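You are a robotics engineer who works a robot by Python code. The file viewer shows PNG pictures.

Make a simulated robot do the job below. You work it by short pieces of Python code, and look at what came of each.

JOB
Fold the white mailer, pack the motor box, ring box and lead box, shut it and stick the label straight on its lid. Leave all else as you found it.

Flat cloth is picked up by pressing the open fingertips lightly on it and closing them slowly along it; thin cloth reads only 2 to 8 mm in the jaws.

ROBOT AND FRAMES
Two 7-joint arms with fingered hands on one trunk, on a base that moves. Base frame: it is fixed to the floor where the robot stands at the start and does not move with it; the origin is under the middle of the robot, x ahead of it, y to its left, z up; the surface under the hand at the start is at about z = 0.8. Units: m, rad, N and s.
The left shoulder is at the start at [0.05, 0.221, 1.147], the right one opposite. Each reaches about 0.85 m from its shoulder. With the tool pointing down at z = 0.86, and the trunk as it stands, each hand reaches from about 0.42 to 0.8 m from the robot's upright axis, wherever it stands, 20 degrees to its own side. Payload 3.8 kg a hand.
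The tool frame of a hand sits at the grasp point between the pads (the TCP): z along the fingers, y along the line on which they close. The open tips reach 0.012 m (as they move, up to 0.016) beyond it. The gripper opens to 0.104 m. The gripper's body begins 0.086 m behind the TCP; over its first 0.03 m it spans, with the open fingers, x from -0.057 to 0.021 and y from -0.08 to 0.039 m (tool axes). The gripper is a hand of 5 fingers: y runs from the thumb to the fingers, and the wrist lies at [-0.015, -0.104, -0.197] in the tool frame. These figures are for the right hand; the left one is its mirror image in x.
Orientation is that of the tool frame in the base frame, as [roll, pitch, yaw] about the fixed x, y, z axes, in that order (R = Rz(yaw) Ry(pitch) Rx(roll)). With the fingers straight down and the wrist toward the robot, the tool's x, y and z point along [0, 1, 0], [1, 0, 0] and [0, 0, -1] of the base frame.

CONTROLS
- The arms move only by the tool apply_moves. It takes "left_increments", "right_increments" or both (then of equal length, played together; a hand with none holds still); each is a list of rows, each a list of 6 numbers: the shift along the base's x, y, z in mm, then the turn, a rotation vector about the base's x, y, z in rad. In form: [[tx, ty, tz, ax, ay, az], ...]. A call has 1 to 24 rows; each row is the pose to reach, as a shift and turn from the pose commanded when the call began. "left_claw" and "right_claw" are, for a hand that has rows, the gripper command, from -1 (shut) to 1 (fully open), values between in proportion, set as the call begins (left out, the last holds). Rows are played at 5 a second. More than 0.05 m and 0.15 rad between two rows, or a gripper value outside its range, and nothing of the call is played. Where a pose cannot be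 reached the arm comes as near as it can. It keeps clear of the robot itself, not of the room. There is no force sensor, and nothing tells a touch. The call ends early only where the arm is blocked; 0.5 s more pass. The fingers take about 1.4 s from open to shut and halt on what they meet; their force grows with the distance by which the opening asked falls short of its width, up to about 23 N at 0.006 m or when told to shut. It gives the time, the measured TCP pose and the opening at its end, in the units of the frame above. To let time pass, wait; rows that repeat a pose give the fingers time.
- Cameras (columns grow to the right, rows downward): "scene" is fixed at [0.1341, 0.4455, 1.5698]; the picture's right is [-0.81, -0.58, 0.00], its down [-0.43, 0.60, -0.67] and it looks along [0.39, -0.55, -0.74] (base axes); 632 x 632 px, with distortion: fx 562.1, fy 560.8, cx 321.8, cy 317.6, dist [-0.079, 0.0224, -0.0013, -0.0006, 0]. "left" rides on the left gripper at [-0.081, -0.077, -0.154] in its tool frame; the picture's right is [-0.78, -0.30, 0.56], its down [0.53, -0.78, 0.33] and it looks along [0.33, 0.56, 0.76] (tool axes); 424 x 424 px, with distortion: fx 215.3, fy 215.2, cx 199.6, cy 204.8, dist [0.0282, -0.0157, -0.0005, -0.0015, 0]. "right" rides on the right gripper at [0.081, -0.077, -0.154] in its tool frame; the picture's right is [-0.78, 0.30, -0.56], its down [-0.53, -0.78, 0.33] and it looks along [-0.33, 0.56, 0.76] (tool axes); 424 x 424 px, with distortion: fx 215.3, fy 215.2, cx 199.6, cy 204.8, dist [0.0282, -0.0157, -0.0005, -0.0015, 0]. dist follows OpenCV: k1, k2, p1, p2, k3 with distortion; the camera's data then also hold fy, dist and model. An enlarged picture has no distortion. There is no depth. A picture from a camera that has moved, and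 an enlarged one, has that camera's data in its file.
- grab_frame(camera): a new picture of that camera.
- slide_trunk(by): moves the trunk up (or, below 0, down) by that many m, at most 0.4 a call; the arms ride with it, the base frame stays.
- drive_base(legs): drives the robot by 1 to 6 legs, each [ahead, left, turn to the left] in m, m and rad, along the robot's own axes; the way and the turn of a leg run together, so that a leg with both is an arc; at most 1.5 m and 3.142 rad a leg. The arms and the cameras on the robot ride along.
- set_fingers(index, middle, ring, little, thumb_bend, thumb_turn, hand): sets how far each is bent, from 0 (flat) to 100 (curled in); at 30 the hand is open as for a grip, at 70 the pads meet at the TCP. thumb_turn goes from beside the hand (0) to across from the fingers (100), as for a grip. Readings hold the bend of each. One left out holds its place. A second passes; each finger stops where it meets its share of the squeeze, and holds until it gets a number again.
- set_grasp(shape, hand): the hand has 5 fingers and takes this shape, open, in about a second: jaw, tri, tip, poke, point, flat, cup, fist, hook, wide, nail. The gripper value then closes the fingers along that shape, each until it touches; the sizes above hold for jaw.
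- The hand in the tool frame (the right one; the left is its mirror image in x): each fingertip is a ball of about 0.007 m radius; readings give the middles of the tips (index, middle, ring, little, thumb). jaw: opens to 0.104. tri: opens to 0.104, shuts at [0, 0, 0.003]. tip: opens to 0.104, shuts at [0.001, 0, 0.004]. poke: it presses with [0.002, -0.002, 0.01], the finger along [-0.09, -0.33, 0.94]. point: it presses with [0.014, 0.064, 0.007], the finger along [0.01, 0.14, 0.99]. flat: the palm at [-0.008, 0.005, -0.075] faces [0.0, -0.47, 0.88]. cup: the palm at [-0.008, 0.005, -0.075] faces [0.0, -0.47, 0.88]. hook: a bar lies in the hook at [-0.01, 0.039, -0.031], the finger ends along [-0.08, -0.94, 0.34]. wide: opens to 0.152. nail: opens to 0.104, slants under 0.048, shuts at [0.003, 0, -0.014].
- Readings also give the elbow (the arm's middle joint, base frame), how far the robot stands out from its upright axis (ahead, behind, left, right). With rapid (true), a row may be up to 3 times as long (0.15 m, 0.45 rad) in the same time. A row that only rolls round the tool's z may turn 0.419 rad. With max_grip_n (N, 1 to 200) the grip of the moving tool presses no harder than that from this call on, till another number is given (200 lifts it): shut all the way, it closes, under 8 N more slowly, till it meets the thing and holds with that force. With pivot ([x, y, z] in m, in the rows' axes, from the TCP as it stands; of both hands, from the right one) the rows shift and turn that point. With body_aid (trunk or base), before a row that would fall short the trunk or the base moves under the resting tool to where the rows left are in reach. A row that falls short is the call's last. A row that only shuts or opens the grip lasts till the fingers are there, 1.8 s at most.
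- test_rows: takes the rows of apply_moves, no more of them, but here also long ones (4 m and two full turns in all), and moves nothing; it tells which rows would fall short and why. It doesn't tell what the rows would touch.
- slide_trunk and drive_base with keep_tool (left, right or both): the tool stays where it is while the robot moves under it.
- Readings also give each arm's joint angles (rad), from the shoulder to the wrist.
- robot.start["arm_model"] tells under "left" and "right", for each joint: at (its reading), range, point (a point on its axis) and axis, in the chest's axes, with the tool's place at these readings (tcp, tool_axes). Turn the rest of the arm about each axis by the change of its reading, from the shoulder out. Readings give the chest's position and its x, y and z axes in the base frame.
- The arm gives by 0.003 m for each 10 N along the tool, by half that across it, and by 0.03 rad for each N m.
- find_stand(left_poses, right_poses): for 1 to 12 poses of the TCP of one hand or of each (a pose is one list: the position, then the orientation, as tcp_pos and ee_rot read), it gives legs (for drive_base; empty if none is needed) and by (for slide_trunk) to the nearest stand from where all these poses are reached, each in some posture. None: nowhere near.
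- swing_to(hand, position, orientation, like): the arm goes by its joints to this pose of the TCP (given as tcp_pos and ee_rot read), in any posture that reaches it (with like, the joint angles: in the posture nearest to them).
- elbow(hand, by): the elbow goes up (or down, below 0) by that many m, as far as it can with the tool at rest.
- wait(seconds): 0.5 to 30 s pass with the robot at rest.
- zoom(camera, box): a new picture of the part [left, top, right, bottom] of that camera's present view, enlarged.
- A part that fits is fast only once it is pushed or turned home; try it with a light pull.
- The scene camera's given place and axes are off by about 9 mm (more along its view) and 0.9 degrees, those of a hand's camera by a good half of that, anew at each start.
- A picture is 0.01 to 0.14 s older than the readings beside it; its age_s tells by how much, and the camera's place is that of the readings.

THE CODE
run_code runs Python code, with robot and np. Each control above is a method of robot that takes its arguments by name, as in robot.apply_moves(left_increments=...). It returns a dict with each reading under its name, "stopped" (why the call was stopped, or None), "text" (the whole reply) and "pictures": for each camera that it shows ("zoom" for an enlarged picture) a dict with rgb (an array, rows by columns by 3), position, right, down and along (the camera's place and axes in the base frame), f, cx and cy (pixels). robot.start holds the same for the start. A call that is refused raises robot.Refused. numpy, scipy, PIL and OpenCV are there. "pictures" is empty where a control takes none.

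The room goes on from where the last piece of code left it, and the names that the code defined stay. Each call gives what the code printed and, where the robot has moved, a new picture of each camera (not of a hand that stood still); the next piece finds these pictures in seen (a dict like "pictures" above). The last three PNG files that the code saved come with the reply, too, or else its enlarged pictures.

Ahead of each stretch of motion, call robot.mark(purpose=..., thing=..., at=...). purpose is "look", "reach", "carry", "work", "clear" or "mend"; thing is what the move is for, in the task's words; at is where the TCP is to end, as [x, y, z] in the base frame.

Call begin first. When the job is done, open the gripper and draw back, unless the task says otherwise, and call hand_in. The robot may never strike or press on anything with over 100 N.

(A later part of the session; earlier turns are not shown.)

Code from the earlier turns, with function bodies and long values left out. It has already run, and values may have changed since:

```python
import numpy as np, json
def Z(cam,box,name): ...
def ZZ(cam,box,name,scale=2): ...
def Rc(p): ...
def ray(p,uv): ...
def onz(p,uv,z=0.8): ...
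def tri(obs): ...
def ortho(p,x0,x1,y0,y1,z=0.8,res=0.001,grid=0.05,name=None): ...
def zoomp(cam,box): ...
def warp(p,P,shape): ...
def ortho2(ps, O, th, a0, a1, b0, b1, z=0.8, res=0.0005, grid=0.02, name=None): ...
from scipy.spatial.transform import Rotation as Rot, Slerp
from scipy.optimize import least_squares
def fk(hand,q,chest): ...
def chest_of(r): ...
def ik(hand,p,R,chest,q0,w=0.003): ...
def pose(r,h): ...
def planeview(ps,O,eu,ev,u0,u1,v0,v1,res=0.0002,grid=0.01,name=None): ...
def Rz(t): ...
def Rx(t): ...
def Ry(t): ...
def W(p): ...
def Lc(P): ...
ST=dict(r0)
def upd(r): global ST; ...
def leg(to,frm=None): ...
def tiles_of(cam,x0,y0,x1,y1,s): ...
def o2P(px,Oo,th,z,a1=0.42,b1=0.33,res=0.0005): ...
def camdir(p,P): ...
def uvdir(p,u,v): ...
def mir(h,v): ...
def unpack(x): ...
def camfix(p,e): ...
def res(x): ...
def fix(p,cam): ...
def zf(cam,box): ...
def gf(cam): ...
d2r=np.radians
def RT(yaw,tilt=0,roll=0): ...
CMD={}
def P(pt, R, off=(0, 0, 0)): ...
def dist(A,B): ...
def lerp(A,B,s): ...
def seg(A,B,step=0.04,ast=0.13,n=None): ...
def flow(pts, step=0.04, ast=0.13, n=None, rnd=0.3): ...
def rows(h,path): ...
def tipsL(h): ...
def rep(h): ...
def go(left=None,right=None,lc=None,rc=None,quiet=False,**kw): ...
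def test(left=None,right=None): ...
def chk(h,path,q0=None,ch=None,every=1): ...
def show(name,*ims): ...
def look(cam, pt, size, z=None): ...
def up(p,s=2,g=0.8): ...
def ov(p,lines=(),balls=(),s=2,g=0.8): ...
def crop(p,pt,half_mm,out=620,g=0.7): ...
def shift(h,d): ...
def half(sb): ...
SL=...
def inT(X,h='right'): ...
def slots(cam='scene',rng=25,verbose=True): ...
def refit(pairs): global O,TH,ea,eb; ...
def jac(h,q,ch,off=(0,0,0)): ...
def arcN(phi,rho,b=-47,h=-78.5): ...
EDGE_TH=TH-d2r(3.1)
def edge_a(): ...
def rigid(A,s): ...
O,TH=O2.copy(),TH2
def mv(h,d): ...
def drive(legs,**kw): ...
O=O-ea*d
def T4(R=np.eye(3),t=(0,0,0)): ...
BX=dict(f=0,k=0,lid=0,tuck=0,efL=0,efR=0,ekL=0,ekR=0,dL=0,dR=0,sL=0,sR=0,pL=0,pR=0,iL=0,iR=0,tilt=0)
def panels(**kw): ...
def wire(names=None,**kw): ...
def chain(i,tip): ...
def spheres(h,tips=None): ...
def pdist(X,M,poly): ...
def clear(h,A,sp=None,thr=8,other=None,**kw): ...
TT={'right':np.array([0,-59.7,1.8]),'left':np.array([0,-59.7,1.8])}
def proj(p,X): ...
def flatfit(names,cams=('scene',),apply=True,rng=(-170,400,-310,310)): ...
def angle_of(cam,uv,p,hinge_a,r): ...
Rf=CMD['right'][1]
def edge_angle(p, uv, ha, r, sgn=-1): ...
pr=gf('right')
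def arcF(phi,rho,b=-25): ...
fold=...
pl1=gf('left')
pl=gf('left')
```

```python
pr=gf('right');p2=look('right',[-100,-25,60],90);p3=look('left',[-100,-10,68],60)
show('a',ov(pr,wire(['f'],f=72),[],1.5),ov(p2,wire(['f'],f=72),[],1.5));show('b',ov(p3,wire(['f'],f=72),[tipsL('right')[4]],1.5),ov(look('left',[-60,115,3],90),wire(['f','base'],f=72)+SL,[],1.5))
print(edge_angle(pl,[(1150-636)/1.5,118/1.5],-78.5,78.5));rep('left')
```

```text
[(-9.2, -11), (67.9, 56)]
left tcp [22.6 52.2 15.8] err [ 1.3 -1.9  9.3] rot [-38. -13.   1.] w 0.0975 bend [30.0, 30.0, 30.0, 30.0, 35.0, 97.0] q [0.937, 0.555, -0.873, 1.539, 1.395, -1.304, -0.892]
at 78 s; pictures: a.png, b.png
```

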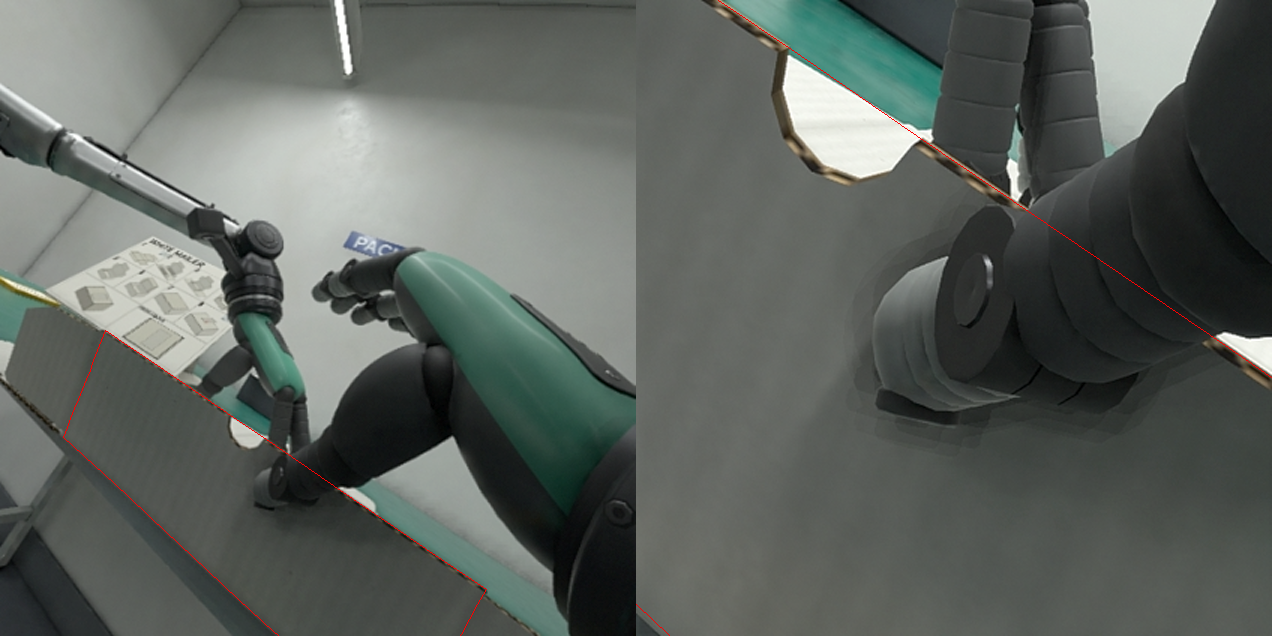

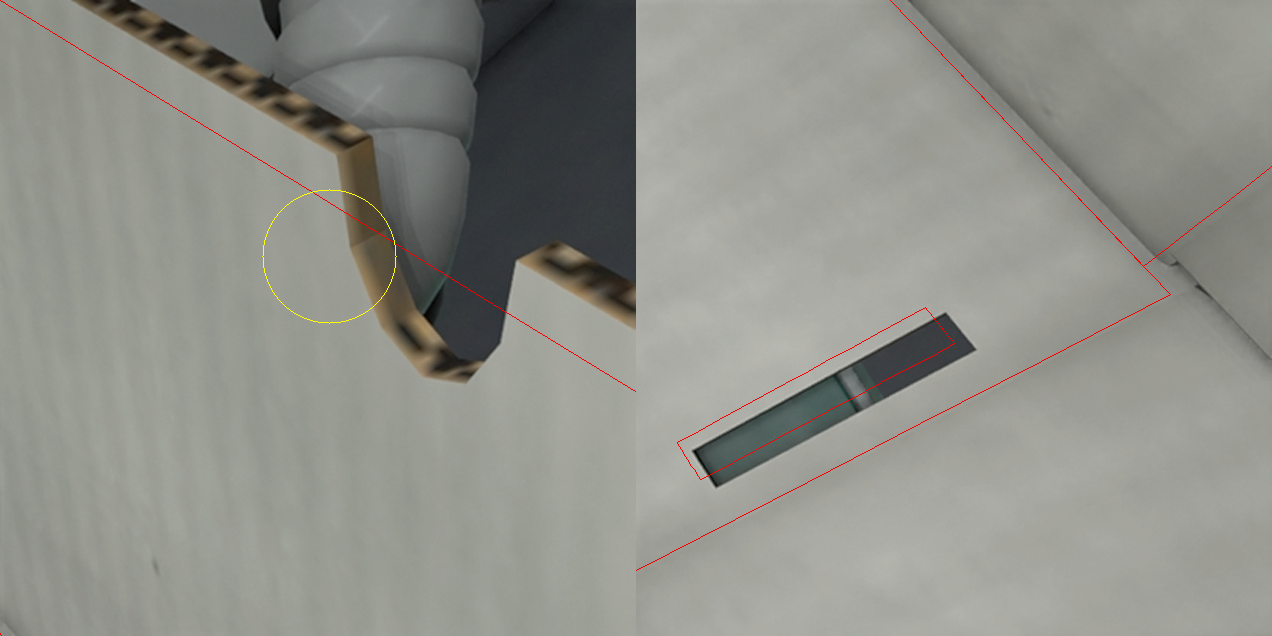

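```python
go(None,[P(arcF(f,r),Rf,TT['right']) for f,r in((50,68),(42,70))])
def wall_fit(cam,pts,name,key,lo,hi,**kw):
    pass
p2=look('right',[-112,-10,68],90);p3=look('left',[-112,0,68],70)
W3=wire(['f'],f=70)+wire(['f'],f=65)+wire(['f'],f=60)+wire(['f'],f=55)
show('a',ov(p2,W3,[],1.5),ov(p3,W3,[tipsL('right')[4]],1.5));print(tipsL('right')[4],ST['clock'])
```

```text
TEXT ["right joints allow a turn about the tool's z of: [0.873, -3.316]"]
right tcp [-112.6  -10.7  104.8] err [ 2.4 -0.6  1.2] rot [ 4. -4. -5.] w 0.0941 bend [32.0, 30.0, 30.0, 31.0, 35.0, 97.0] q [-0.29, 0.648, -0.445, 2.269, -0.021, 0.25, 0.351]
[-129.658  -25.77    49.379] 80.3
at 81 s; pictures: scene, right, a.png
```

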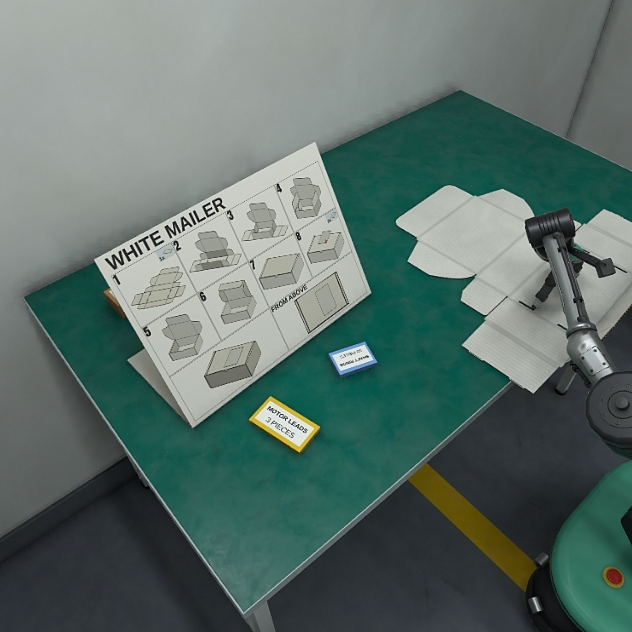

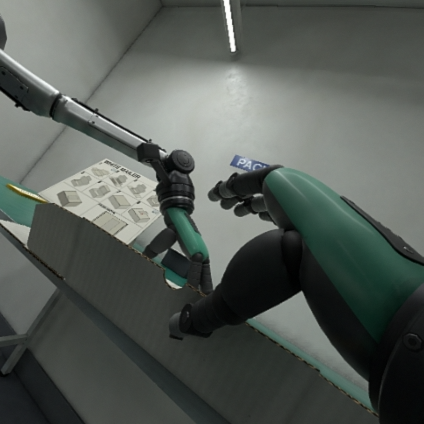

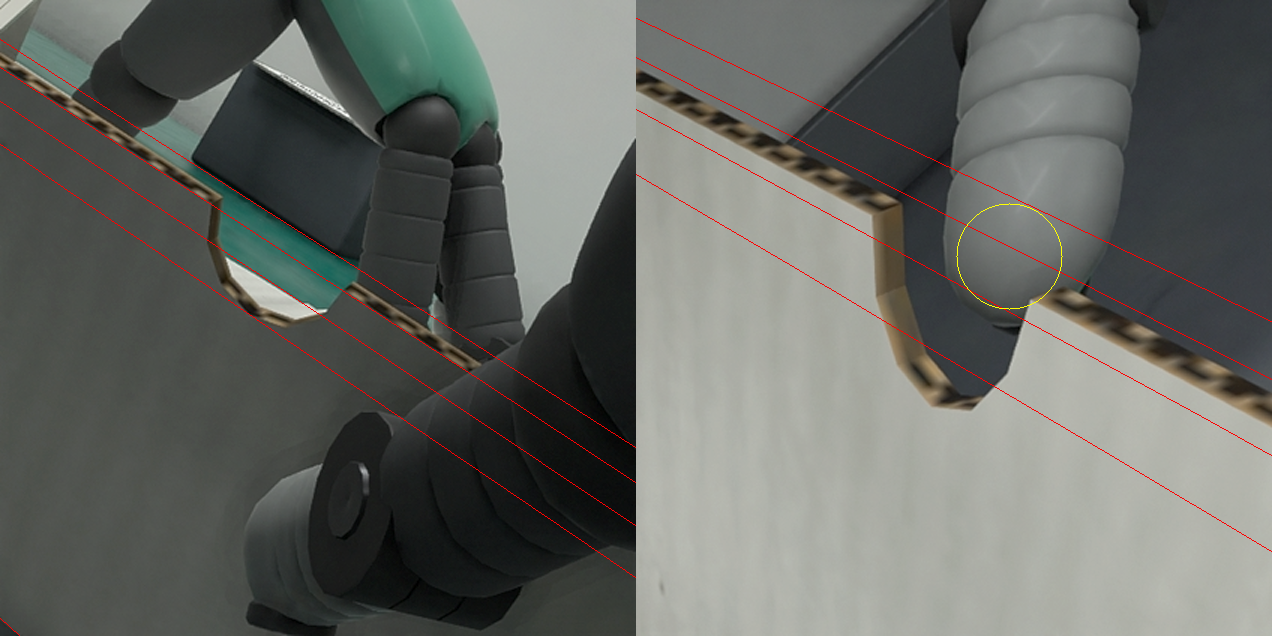

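```python
shift('right',[1.2,0,0.5])
fold=[P(arcF(f,r,b),Rf,TT['right']) for f,r,b in((60,65,-28),(85,63,-32),(112,62,-36),(136,62,-40),(152,62,-40),(160,62,-40))]
print(clear('right',fold[-1],f=169,other=(pose(ST,'left'),None)),clear('left',pose(ST,'left'),f=169))
robot.mark(purpose='work',thing='white mailer',at=fold[-1][0].tolist())
go(None,fold+fold[-1:]*3);pl1=gf('left');print(tipsL('right')[4],ST['clock'])
go(None,[P(arcF(f,r,-40),Rf,TT['right']) for f,r in((145,63),(120,64),(92,65),(70,66),(60,68))])
flatfit(['k','lid','tuck','dL','dR','ekL','ekR','sL','iL','sR','iR'],rng=(-40,400,-310,310))
p2=look('right',[-90,-10,72],100);W3=wire(['f'],f=90)+wire(['f'],f=80)+wire(['f'],f=70)
show('a',ov(pl1,wire(['f'],f=168),[],1.5),ov(p2,W3,[],1.5));show('b',ov(gf('left'),W3,[],1.5));print(tipsL('right')[4],ST['clock'])
```

```text
['f:thumbT 0'] ['base:middleT 0', 'f:index2 6', 'sL:thumbT 6', 'table:middleT 3']
TEXT ["right joints allow a turn about the tool's z of: [0.873, -4.363]"]
right tcp [-11.5 -24.5  85.1] err [-6.9  0.7  7.1] rot [ 3. 12. -4.] w 0.09 bend [32.0, 30.0, 30.0, 31.0, 37.0, 96.0] q [0.119, 0.632, -0.572, 1.95, 0.042, 0.262, 0.487]
[-25.046 -32.411  41.497] 83.1
TEXT ["right joints allow a turn about the tool's z of: [0.873, -3.491]"]
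right tcp [-98.6 -24.1 116. ] err [-1.7  1.1  0.3] rot [ 2. -5. -7.] w 0.1007 bend [32.0, 30.0, 30.0, 31.0, 30.0, 97.0] q [-0.243, 0.693, -0.415, 2.269, 0.024, 0.236, 0.386]
flatfit [17.4  0.6] 2.59 inl 950 of 1344
moved [17.4  0.6] 2.59 O [ 0.213 -0.473  0.799] -5.257788700192646
[-135.379  -34.475   60.375] 84.8
at 88 s; pictures: scene, right, a.png, b.png
```

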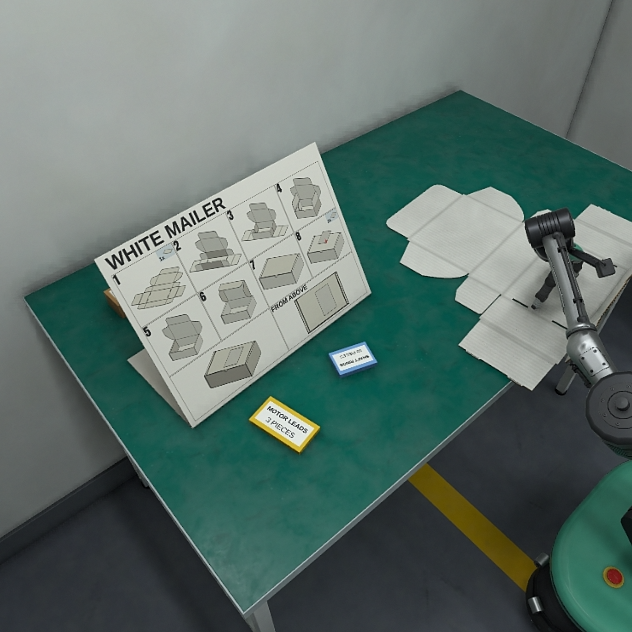

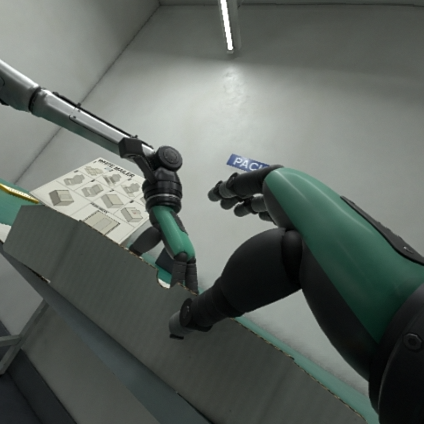

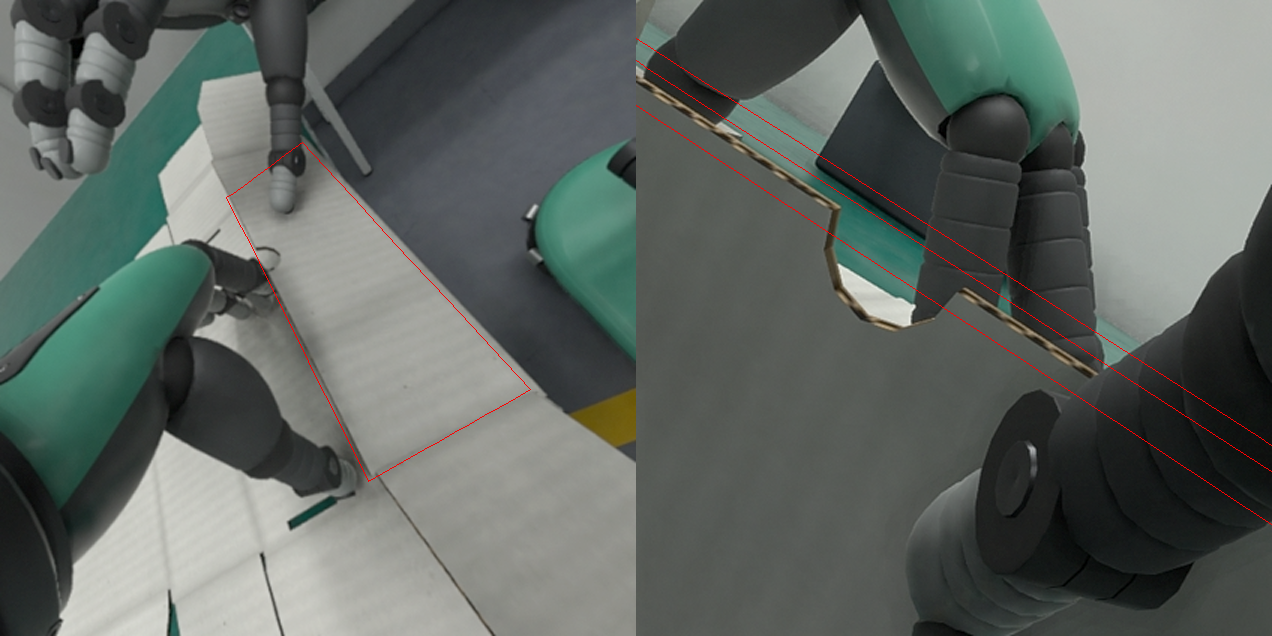

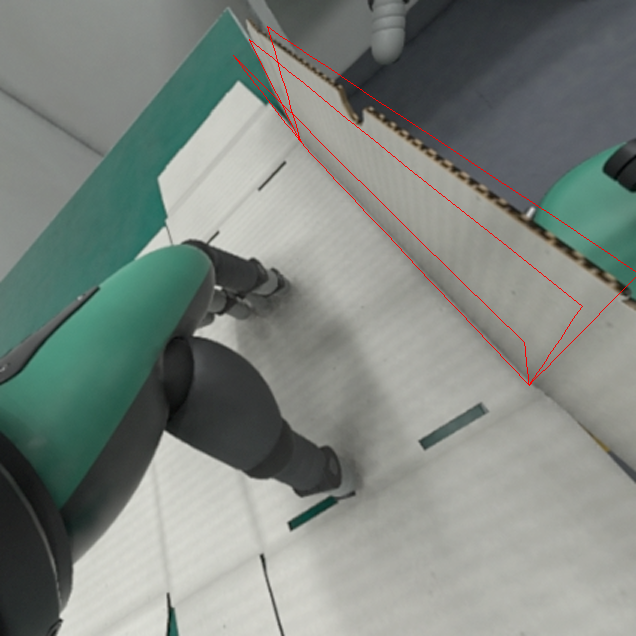

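```python
BX['f']=75;print(edge_a(),Lc(CMD['left'][0]))
IX={h:mir(h,[6.3,58.6,3.3]) for h in('left','right')}
RLd=RT(-87.1,-0.5)
O2=O+Rz(EDGE_TH)@np.array([-(-edge_a()-40)/1000,0,0]);TH2=EDGE_TH
A=P([-71.9,-98,13],RLd,IX['left'])
Lp=flow([CMD['left'],mv('left',[0,0,16]),P([-30,-70,18],RLd,IX['left']),P([-68,-98,13],RLd,IX['left'])],n=9,rnd=0.15)+[rigid(A,s) for s in(0.05,.25,.5,.75,.93,1)]
Lp=[mv('left',[0,0,6]),mv('left',[0,0,10])]+Lp[1:]
Re=RT(52,61)
Rp=flow([CMD['right'],P([-125,-150,100],RT(48,64),TT['right']),P([-20,-245,100],Re,TT['right']),P([85,-250,55],Re,TT['right'])],n=10)
Rp+=[Rp[-1]]*(len(Lp)-len(Rp))
print([(i,c) for i,B in enumerate(Rp) for c in[clear('right',B,other=(Lp[i],None))] if c]);print([(i,clear('left',B)) for i,B in enumerate(Lp[:11])])
chk('left',Lp,every=5);chk('right',Rp,every=3);test(Lp,Rp)
```

```text
-71.73180424237562 [ 6.336 53.288  6.5  ]
[]
[(0, ['base:middleT -5', 'sL:thumbT 5', 'table:middleT -2']), (1, ['base:middleT -1', 'table:middleT 2']), (2, ['base:middleT 6']), (3, ['base:middleT 6']), (4, ['base:middleT 6']), (5, ['base:middleT 7']), (6, ['base:middleT 7']), (7, ['base:middleT 5']), (8, ['base:middleT 4', 'table:middleT 6']), (9, ['base:middleT 2', 'f:thumbT 4', 'table:middleT 5']), (10, ['base:middleT 2', 'f:indexT -2', 'table:middleT 5'])]
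0 [ 0.96  0.54 -0.89  1.52  1.38 -1.33 -0.88] e0.0 elb [-206.  371.  182.] wr [ 32. 146. 215.]
5 [ 0.92  0.49 -0.92  1.65  1.24 -1.25 -0.59] e0.0 elb [-209.  358.  171.] wr [ -8. 102. 221.]
10 [ 0.88  0.45 -0.98  1.78  1.11 -1.22 -0.41] e0.0 elb [-217.  348.  157.] wr [-60.  65. 215.]
15 [ 0.84  0.51 -0.99  1.88  1.16 -1.24 -0.47] e0.0 elb [-226.  365.  155.] wr [-82.  75. 215.]
0 [-0.23  0.86 -0.33  2.27  0.1   0.3   0.5 ] e0.0 elb [-552. -379.  154.] wr [-270. -213.  115.]
3 [-0.15  1.21 -0.18  2.09  0.2   0.58  0.81] e0.0 elb [-517. -440.  237.] wr [-219. -331.  149.]
6 [ 0.44  1.1  -0.54  1.63 -0.1   0.79  1.2 ] e0.0 elb [-446. -432.  218.] wr [-124. -404.  153.]
9 [ 0.83  0.75 -0.74  1.04 -0.3   1.    1.26] e0.0 elb [-342. -374.  188.] wr [ -24. -414.  112.]
12 [ 0.83  0.75 -0.74  1.04 -0.3   1.    1.26] e0.0 elb [-342. -374.  188.] wr [ -24. -414.  112.]
15 [ 0.83  0.75 -0.74  1.04 -0.3   1.    1.26] e0.0 elb [-342. -374.  188.] wr [ -24. -414.  112.]
every row is in reach
left fingertips at the last pose, as now bent (base frame): [[0.092, -0.548, 0.814], [0.108, -0.55, 0.814], [0.125, -0.554, 0.817], [0.14, -0.554, 0.836], [0.116, -0.431, 0.817]]
right fingertips at the last pose, as now bent (base frame): [[0.31, -0.682, 0.957], [0.323, -0.693, 0.959], [0.333, -0.707, 0.959], [0.332, -0.73, 0.967], [0.275, -0.729, 0.854]]
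at 91 s; pictures: scene
```

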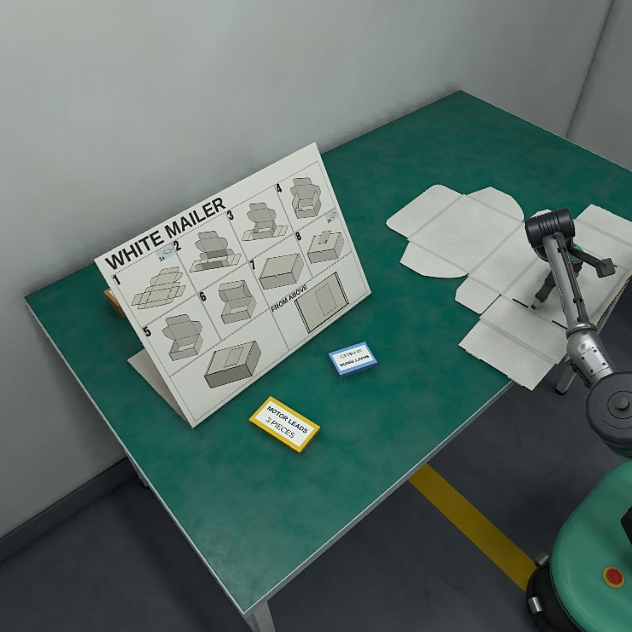

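```python
Re=RT(45,61)
Rp=flow([CMD['right'],P([-125,-150,100],RT(46,64),TT['right']),P([-30,-235,100],Re,TT['right']),P([52,-245,58],Re,TT['right'])],n=10)
robot.mark(purpose='carry',thing='white mailer',at=Lp[-1][0].tolist())
go(Lp,Rp);O,TH=O2.copy(),TH2;ea,eb,_=Rz(TH).T
FL=['k','lid','tuck','dL','dR','ekL','ekR','sL','iL','sR','iR']
flatfit(FL,rng=(-40,400,-310,310));print(edge_a(),np.degrees(TH-EDGE_TH),tipsL('left').round(1),tipsL('right')[4])
show('a',ov(gf('scene'),wire(),[],2,1)[250:900,700:]);show('b',ov(gf('right'),wire(),[],1.5),ov(gf('left'),wire(['f','base','sL','sR']),[],1.5))
```

```text
TEXT ["left joints allow a turn about the tool's z of: [2.793, -1.92]", "right joints allow a turn about the tool's z of: [3.84, -4.538]"]
left tcp [-104.1  -25.3   18.3] err [0.2 1.4 1.5] rot [-0. -5.  7.] w 0.0974 bend [30.0, 30.0, 30.0, 30.0, 35.0, 97.0] q [0.855, 0.529, -1.007, 1.897, 1.162, -1.227, -0.456]
right tcp [  71.1 -223.4  111.8] err [-0.2  2.2  0.7] rot [ 1. -1. -2.] w 0.1007 bend [32.0, 30.0, 30.0, 31.0, 30.0, 97.0] q [0.62, 0.918, -0.675, 1.4, -0.131, 0.733, 1.138]
flatfit [1.7 1. ] 1.18 inl 1058 of 1341
moved [1.7 1. ] 1.18 O [ 0.184 -0.466  0.799] -11.031075065051395
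-41.70661048595748 1.1826341014466364 [[-75.1 -96.2  14.9]
 [-57.9 -95.   14.4]
 [-41.4 -96.   17.3]
 [-25.7 -92.3  36.2]
 [-73.1  22.6  17. ]] [ 105.338 -239.136   58.539]
at 98 s; pictures: scene, right, left, a.png, b.png
```

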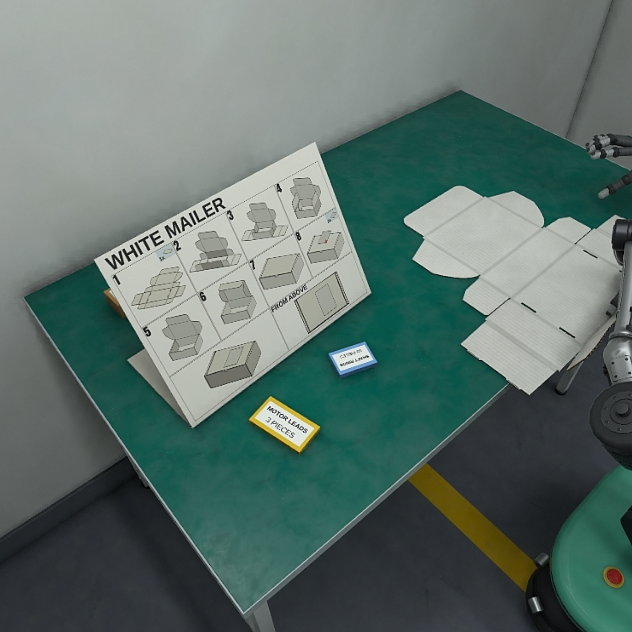

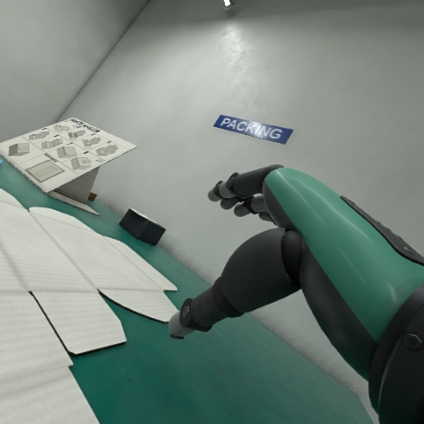

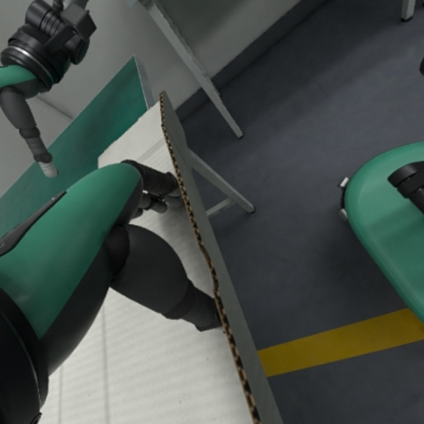

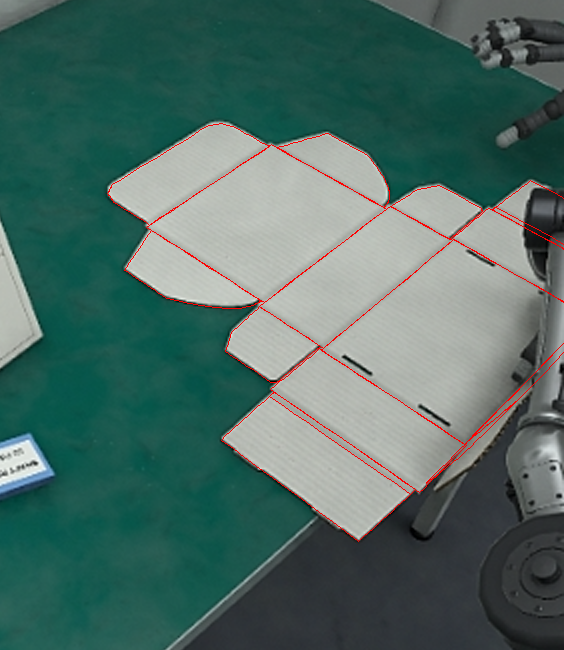

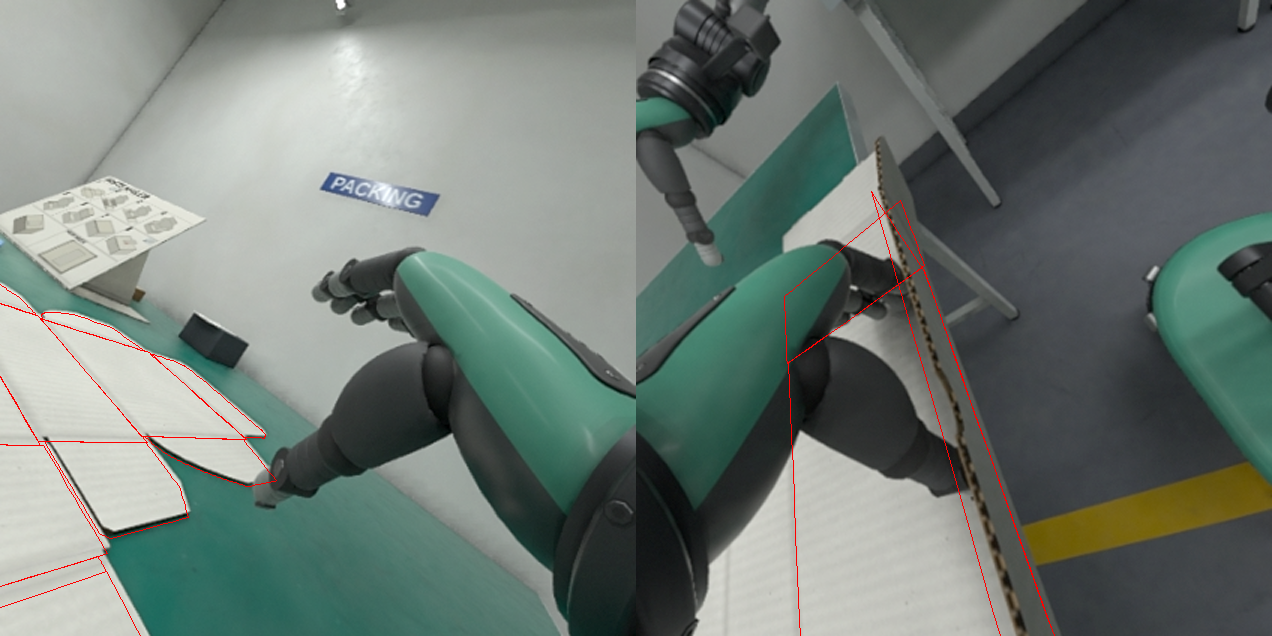

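```python
def RotL(axis,deg): return Rot.from_rotvec(Rz(TH)@np.array(axis,float)*d2r(deg)).as_matrix()
def tiltpose(h,t,b,extra=6,dz=-2.7,a=-69):
    e=edge_a()-b*np.tan(TH-EDGE_TH)*-1
    v=Ry(-d2r(t))@np.array([a-e,0,11.3])+[e,b,dz]
    return P(v,RotL([0,1,0],-(t+extra))@RT(-90 if h=='left' else 90,-5),IX[h])
print(edge_a(),edge_a()+(-40)*np.tan(TH-EDGE_TH))
Lp=[lerp(CMD['left'],tiltpose('left',0,-45,dz=4),.5),tiltpose('left',0,-45,dz=3),tiltpose('left',2,-45,dz=-1),tiltpose('left',7,-45),tiltpose('left',11,-45),tiltpose('left',14,-45)]
print([clear('left',A,tilt=t) for A,t in zip(Lp,(0,0,2,7,11,14))])
robot.mark(purpose='work',thing='white mailer',at=Lp[-1][0].tolist())
go(Lp);print(tipsL('left').round(1))
show('a',ov(gf('scene'),wire(['base','sL','iL','k','ekL','ekR'],tilt=14),[],2,1)[250:900,700:]);show('b',ov(look('right',[110,-190,20],200),wire(['sR','iR','k','ekR'],tilt=14),[],2))
```

```text
-41.70661048595748 -42.532362115086
[['base:indexT 4', 'f:indexT 0'], ['base:indexT 4', 'f:indexT 4'], ['base:indexT 0', 'f:indexT 2'], ['base:indexT -1', 'f:indexT 2', 'table:middleT 7'], ['base:indexT -1', 'f:indexT 2', 'table:middleT 7'], ['base:indexT -1', 'f:indexT 2', 'table:middleT 7']]
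TEXT ["left joints allow a turn about the tool's z of: [3.491, -2.443]"]
left tcp [-67.6  10.8  16. ] err [ 0.3 -2.3  4.1] rot [-12.  -5.  -1.] w 0.0974 bend [30.0, 30.0, 30.0, 30.0, 35.0, 97.0] q [0.764, 0.74, -1.037, 2.169, 0.831, -1.112, -0.457]
[[-70.8 -47.6   7. ]
 [-54.4 -46.9  12.5]
 [-40.  -48.7  20.8]
 [-31.6 -46.8  44.1]
 [-68.7  70.7  18.5]]
at 101 s; pictures: scene, left, a.png, b.png
```

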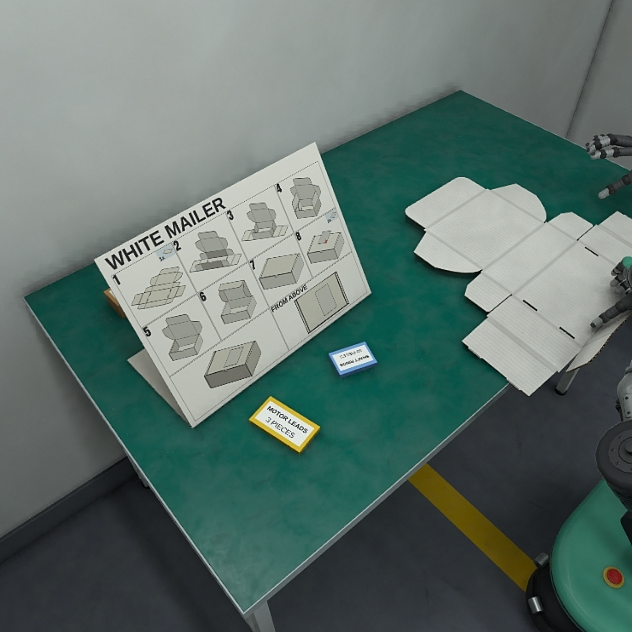

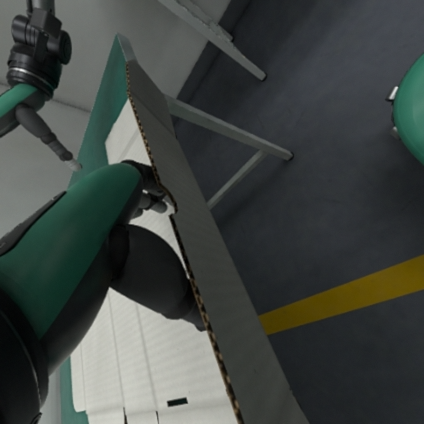

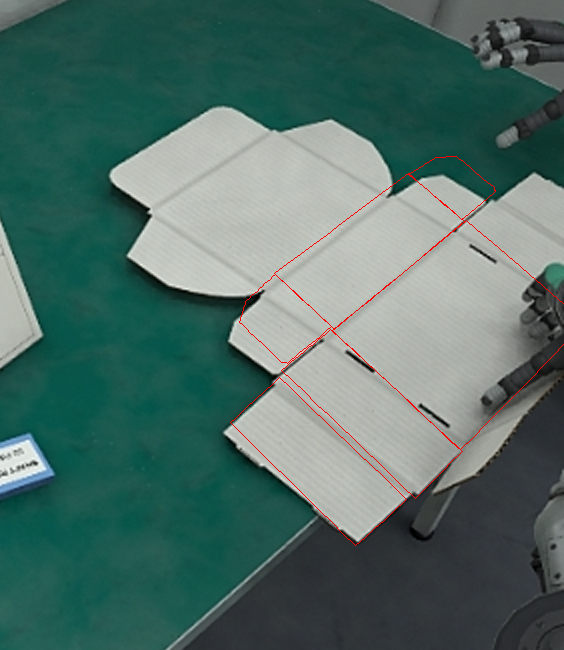

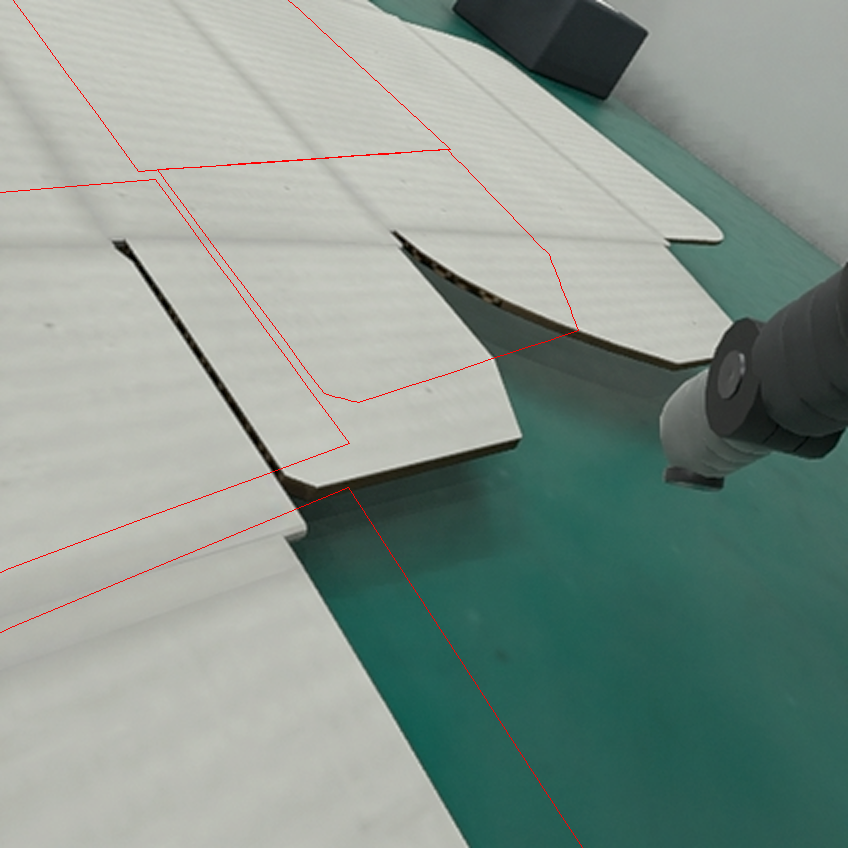

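```python
pz=look('right',[110,-190,20],200)
def pp(name,xy,face=1,**kw):
    M=panels(**kw)[name][0];return M[:3,:3]@np.array([xy[0],xy[1],1.45*face])+M[:3,3]
def fitbox(obs,keys,move=False,camfree=0):
    def f(x):
        kw=dict(zip(keys,x));d=x[len(keys):] if move else np.zeros(3);out=[]
        for p,uv,name,xy,face in obs:
            X=pp(name,xy,face,**kw);X=Rz(d2r(d[2]))@X+[d[0],d[1],0]
            r=ray(p,uv)[0];v=W(X)-p['position'];out+=list((v-r*(v@r))*1000)
        return np.array(out)
    s=least_squares(f,[BX[k] for k in keys]+[0,0,0]*move);print(dict(zip(keys+['da','db','dth'],s.x.round(1).tolist())),'res',np.linalg.norm(s.fun.reshape(-1,3),axis=1).round(1));return s.x
h2=lambda u,v:((u+.5)/2-.5,(v+.5)/2-.5)
obs=[(pz,h2(521,436),'ekR',(74,60.7),1),(pz,h2(495,357),'ekR',(49,73.2),1),(pz,h2(318,488),'ekR',(74,7.5),1),(pz,h2(306,527),'sR',(77.7,80.4),1),(pz,h2(117,241),'base',(79.5,-119),1),(pz,h2(392,231),'lid',(1,-110.4),1),(pz,h2(667,243),'lid',(155,-110.4),1),(pz,h2(679,365),'dR',(68.3,69),1)]
fitbox(obs,['tilt','k','lid','sR'],move=True)
```

```text
{'tilt': 4.6, 'k': -1.4, 'lid': -0.9, 'sR': -0.3, 'da': 2.9, 'db': 2.3, 'dth': 0.2} res [0.3 0.4 0.1 0.5 0.1 1.  0.8 0.9]
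at 103 s; pictures: 381_zoom.png
```

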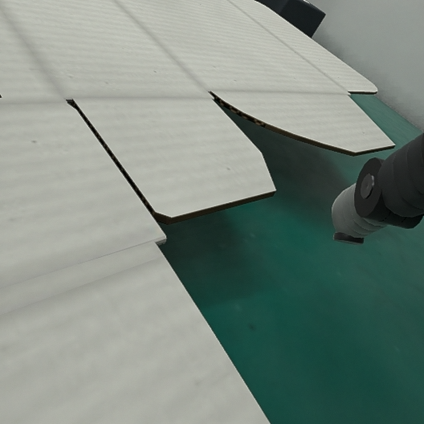

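```python
O=W([2,1.5,0]);Re=RT(60,61)
Lp=[mv('left',[0,0,-d]) for d in(1.5,3.2,4.8)]
Rp=flow([CMD['right'],P([116,-218,18],Re,TT['right']),P([126,-205,12.5],Re,TT['right'])],n=4)+[P([130,-192,12],Re,TT['right'])]
print([clear('right',A,tilt=14) for A in Rp]);test(None,Rp)
robot.mark(purpose='reach',thing='white mailer',at=Rp[-1][0].tolist())
go(Lp,Rp);print(tipsL('left')[0],tipsL('right')[4])
pz=look('right',[110,-180,30],170)
show('a',ov(pz,wire(['sR','iR','k','ekR'],tilt=14,k=-1.4),[tipsL('right')[4]],2));show('b',ov(gf('scene'),wire(['base','sL','iL','k','ekL','ekR'],tilt=14,k=-1.4),[],2,1)[200:900,700:])
```

```text
[[], [], [], ['table:thumbT 4'], ['table:thumbT 3']]
every row is in reach
right fingertips at the last pose, as now bent (base frame): [[0.311, -0.629, 0.914], [0.324, -0.64, 0.916], [0.334, -0.653, 0.916], [0.335, -0.677, 0.924], [0.277, -0.678, 0.811]]
TEXT ["left joints allow a turn about the tool's z of: [3.491, -2.443]", "right joints allow a turn about the tool's z of: [4.363, -0.873]"]
left tcp [-70.9   9.5  12. ] err [-1.  -2.1  4.9] rot [-13.  -8.  -3.] w 0.0949 bend [35.0, 30.0, 30.0, 30.0, 35.0, 97.0] q [0.756, 0.742, -1.04, 2.168, 0.826, -1.098, -0.463]
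right tcp [ 143.6 -166.9   65.3] err [-0.1  1.4  0.2] rot [ 1. -0. -1.] w 0.1007 bend [32.0, 30.0, 30.0, 31.0, 30.0, 97.0] q [0.813, 0.668, -0.82, 1.028, -0.253, 0.972, 1.147]
[-73.516 -40.673   2.119] [ 129.557 -191.942   12.068]
at 108 s; pictures: scene, right, left, a.png, b.png
```

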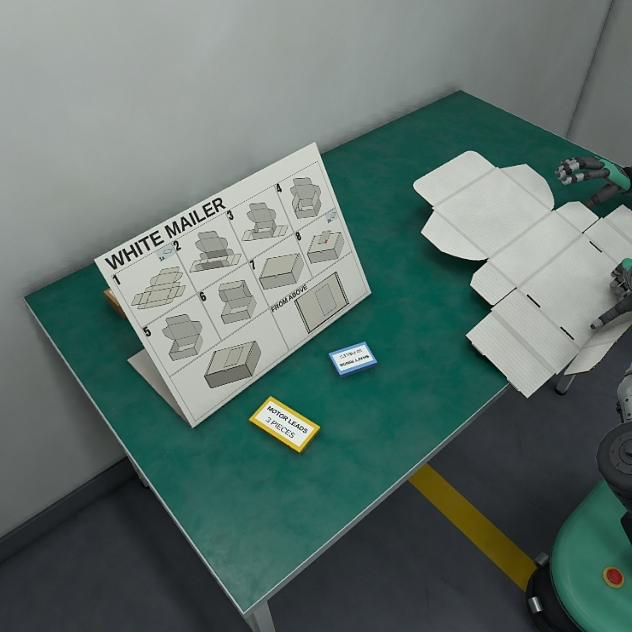

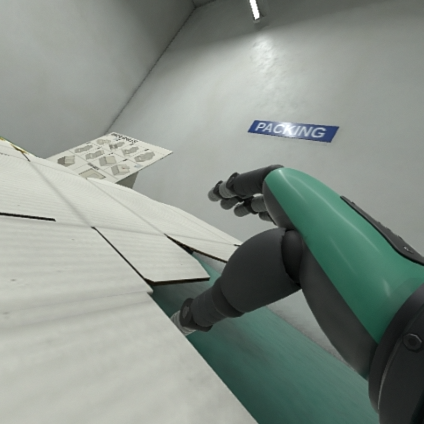

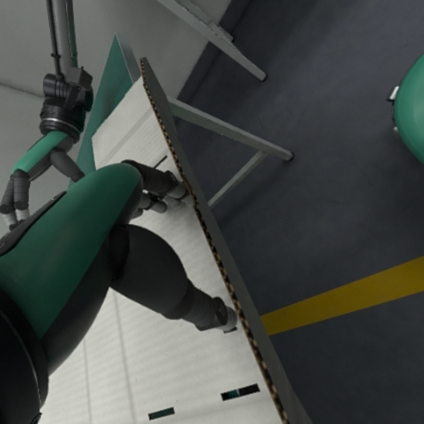

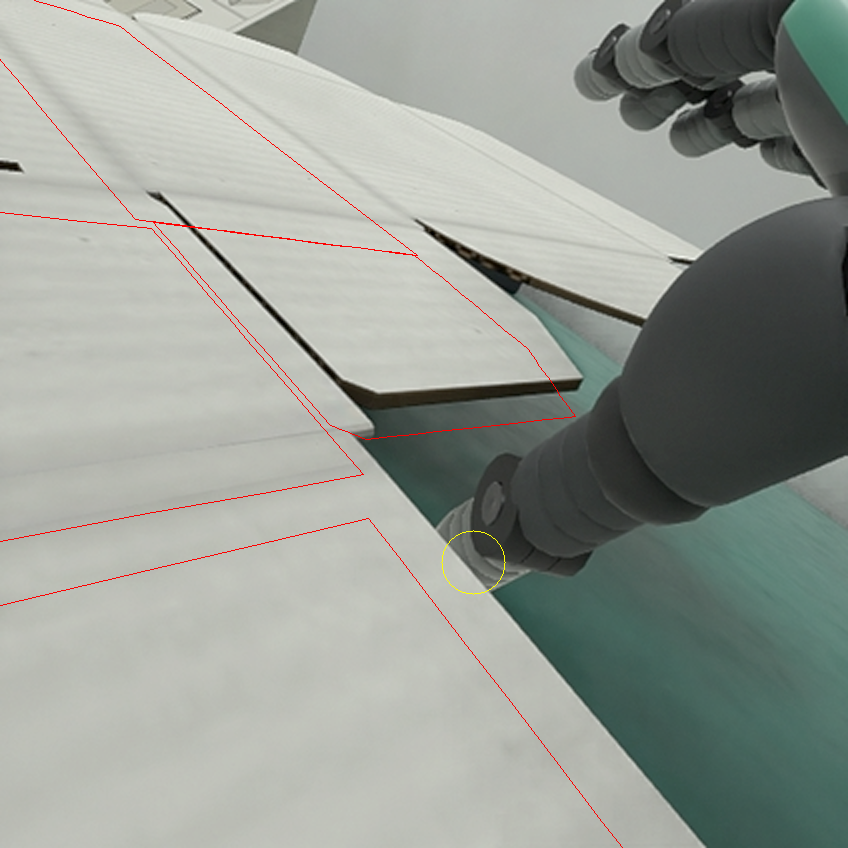

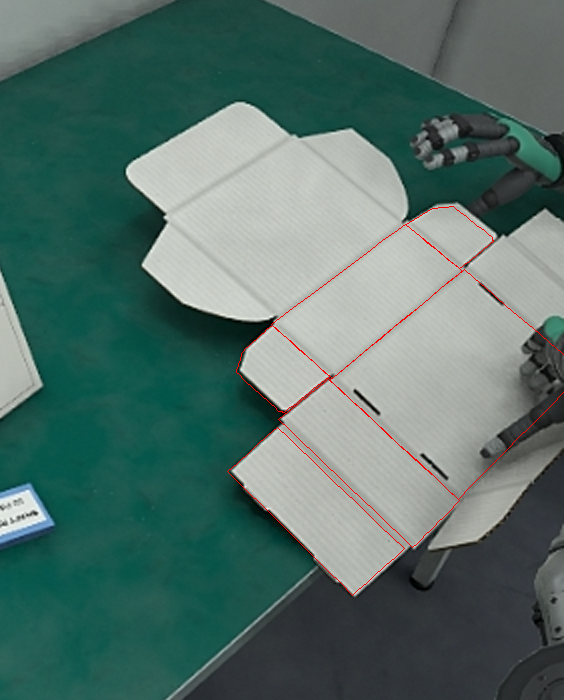

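```python
robot.mark(purpose='work',thing='white mailer',at=P([122,-83,47],Re,TT['right'])[0].tolist())
def hold(h,a,b,z=1.2,roll=0,yaw=None,tilt=-3):
    return P([a,b,z],RotL([0,1,0],-roll)@RT(yaw if yaw is not None else(-90 if h=='left' else 90),tilt),IX[h])
Rp=[P([133,-182,12],Re,TT['right']),P([134,-174,12],Re,TT['right'])]
Lp=[CMD['left']]*2+[hold('left',a,-47,z,r,tilt=t) for a,z,r,t in((-60,2.5,18,-5),(-47,4.5,14,-4.5),(-30,5,9,-4),(-5,5,4,-3.5),(20,4.5,0,-3),(32,3,0,-3),(34,1,0,-3))]
def arcS(phi,rho,a,sb=-1,hb=118.5): return [a,sb*(hb+rho*np.cos(d2r(phi))),1.45+rho*np.sin(d2r(phi))]
fold=[P(arcS(f,r,a),Re,TT['right']) for f,r,a in((24,57,132),(45,57,128),(70,58,124),(95,58,121),(115,58,120),(128,58,120))]
print([clear('right',A,ekR=t,other=(Lp[-1],None)) for A,t in zip(fold,(45,55,80,105,125,138))]);test(Lp,Rp+[Rp[-1]]*7);test(None,fold)
go(Lp,Rp);print(tipsL('left')[:2],tipsL('right')[4])
show('a',ov(look('right',[110,-160,30],170),wire(['sR','iR','k','ekR'],ekR=35),[tipsL('right')[4]],1.5),ov(gf('scene'),wire(['base','sL','iL','k','ekL','lid']),[],2,1)[264:900,700:])
```

```text
[[], ['ekR:thumbT 1'], ['ekR:thumbT 2'], ['ekR:thumbT 1'], ['ekR:thumbT 1'], ['ekR:thumbT 1']]
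every row is in reach
left fingertips at the last pose, as now bent (base frame): [[0.213, -0.507, 0.8], [0.228, -0.521, 0.801], [0.244, -0.526, 0.805], [0.259, -0.526, 0.824], [0.238, -0.402, 0.81]]
right fingertips at the last pose, as now bent (base frame): [[0.318, -0.613, 0.914], [0.332, -0.623, 0.916], [0.342, -0.636, 0.916], [0.342, -0.66, 0.924], [0.284, -0.661, 0.811]]
every row is in reach
right fingertips at the last pose, as now bent (base frame): [[0.322, -0.52, 0.949], [0.335, -0.531, 0.951], [0.345, -0.544, 0.951], [0.346, -0.567, 0.959], [0.288, -0.568, 0.847]]
TEXT ["left joints allow a turn about the tool's z of: [1.396, -2.618]", "right joints allow a turn about the tool's z of: [4.363, -0.873]"]
left tcp [38.8  7.6 16.1] err [-1.5 -3.7  8.7] rot [-33. -12. -11.] w 0.0965 bend [31.0, 30.0, 30.0, 30.0, 35.0, 97.0] q [1.007, 0.45, -0.939, 1.449, 1.367, -1.283, -0.85]
right tcp [ 148.3 -148.9   64.3] err [ 0.6  1.4 -0.8] rot [ 1. -3. -4.] w 0.0907 bend [32.0, 30.0, 30.0, 31.0, 38.0, 97.0] q [0.824, 0.635, -0.831, 1.023, -0.262, 0.944, 1.14]
[[ 31.956 -49.457  12.105]
 [ 49.643 -52.609  10.559]] [ 134.612 -169.788   15.447]
at 112 s; pictures: scene, right, left, a.png
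```

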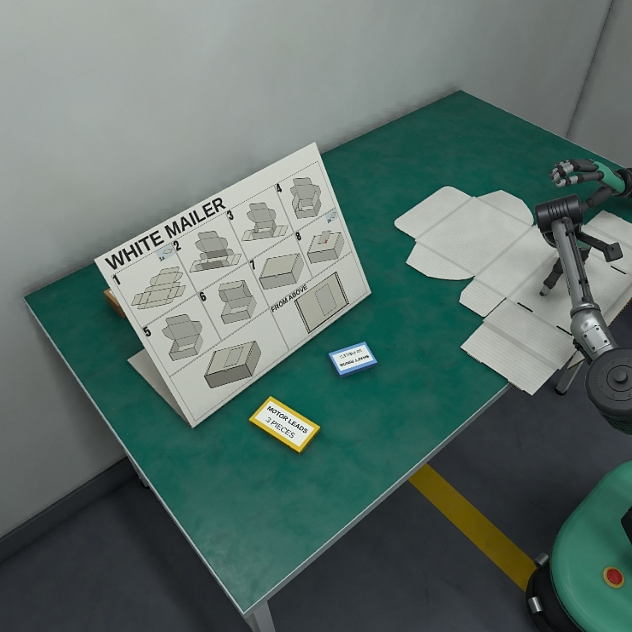

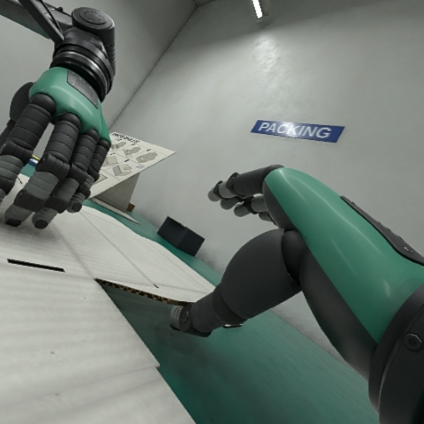

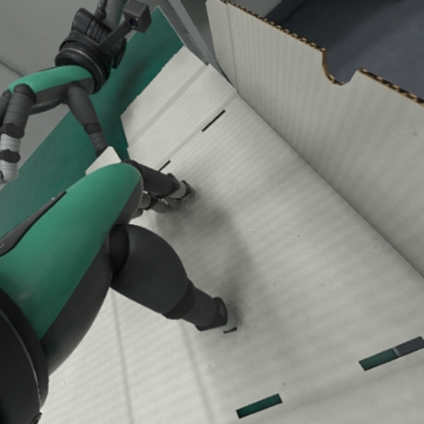

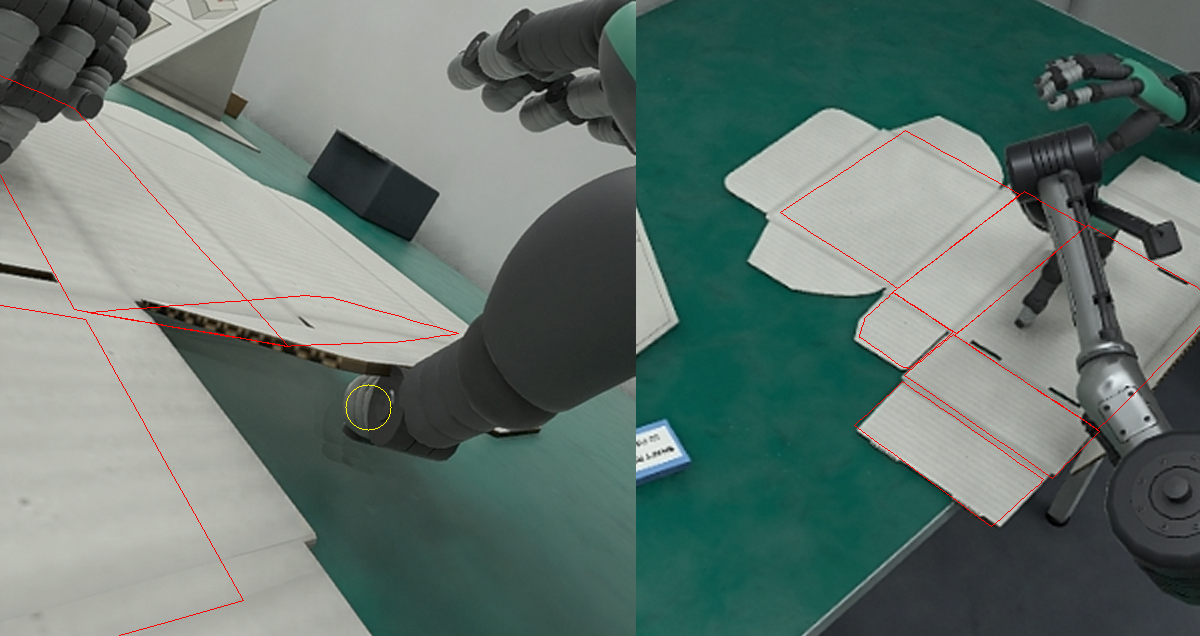

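```python
FL=['k','lid','tuck','dL','dR','ekL','sL','iL','sR','iR']
flatfit(FL,rng=(-40,420,-310,310));print(edge_a(),np.degrees(TH-EDGE_TH),tipsL('left')[:2],tipsL('right')[4])
show('a',ov(look('right',[110,-160,30],170),wire(['sR','iR','k','ekR'],ekR=25),[tipsL('right')[4]],1.5),ov(gf('scene'),wire(['base','sL','iL','k','ekL','lid','tuck']),[],2,1)[264:900,700:])
```

```text
flatfit [10.4  0.4] 3.27 inl 990 of 1373
moved [10.4  0.4] 3.27 O [ 0.197 -0.466  0.799] -7.76171761658427
-54.03827614401753 4.451991549913762 [[ 18.701 -51.041  12.105]
 [ 36.18  -55.196  10.559]] [ 114.328 -177.03    15.447]
at 117 s; pictures: a.png
```

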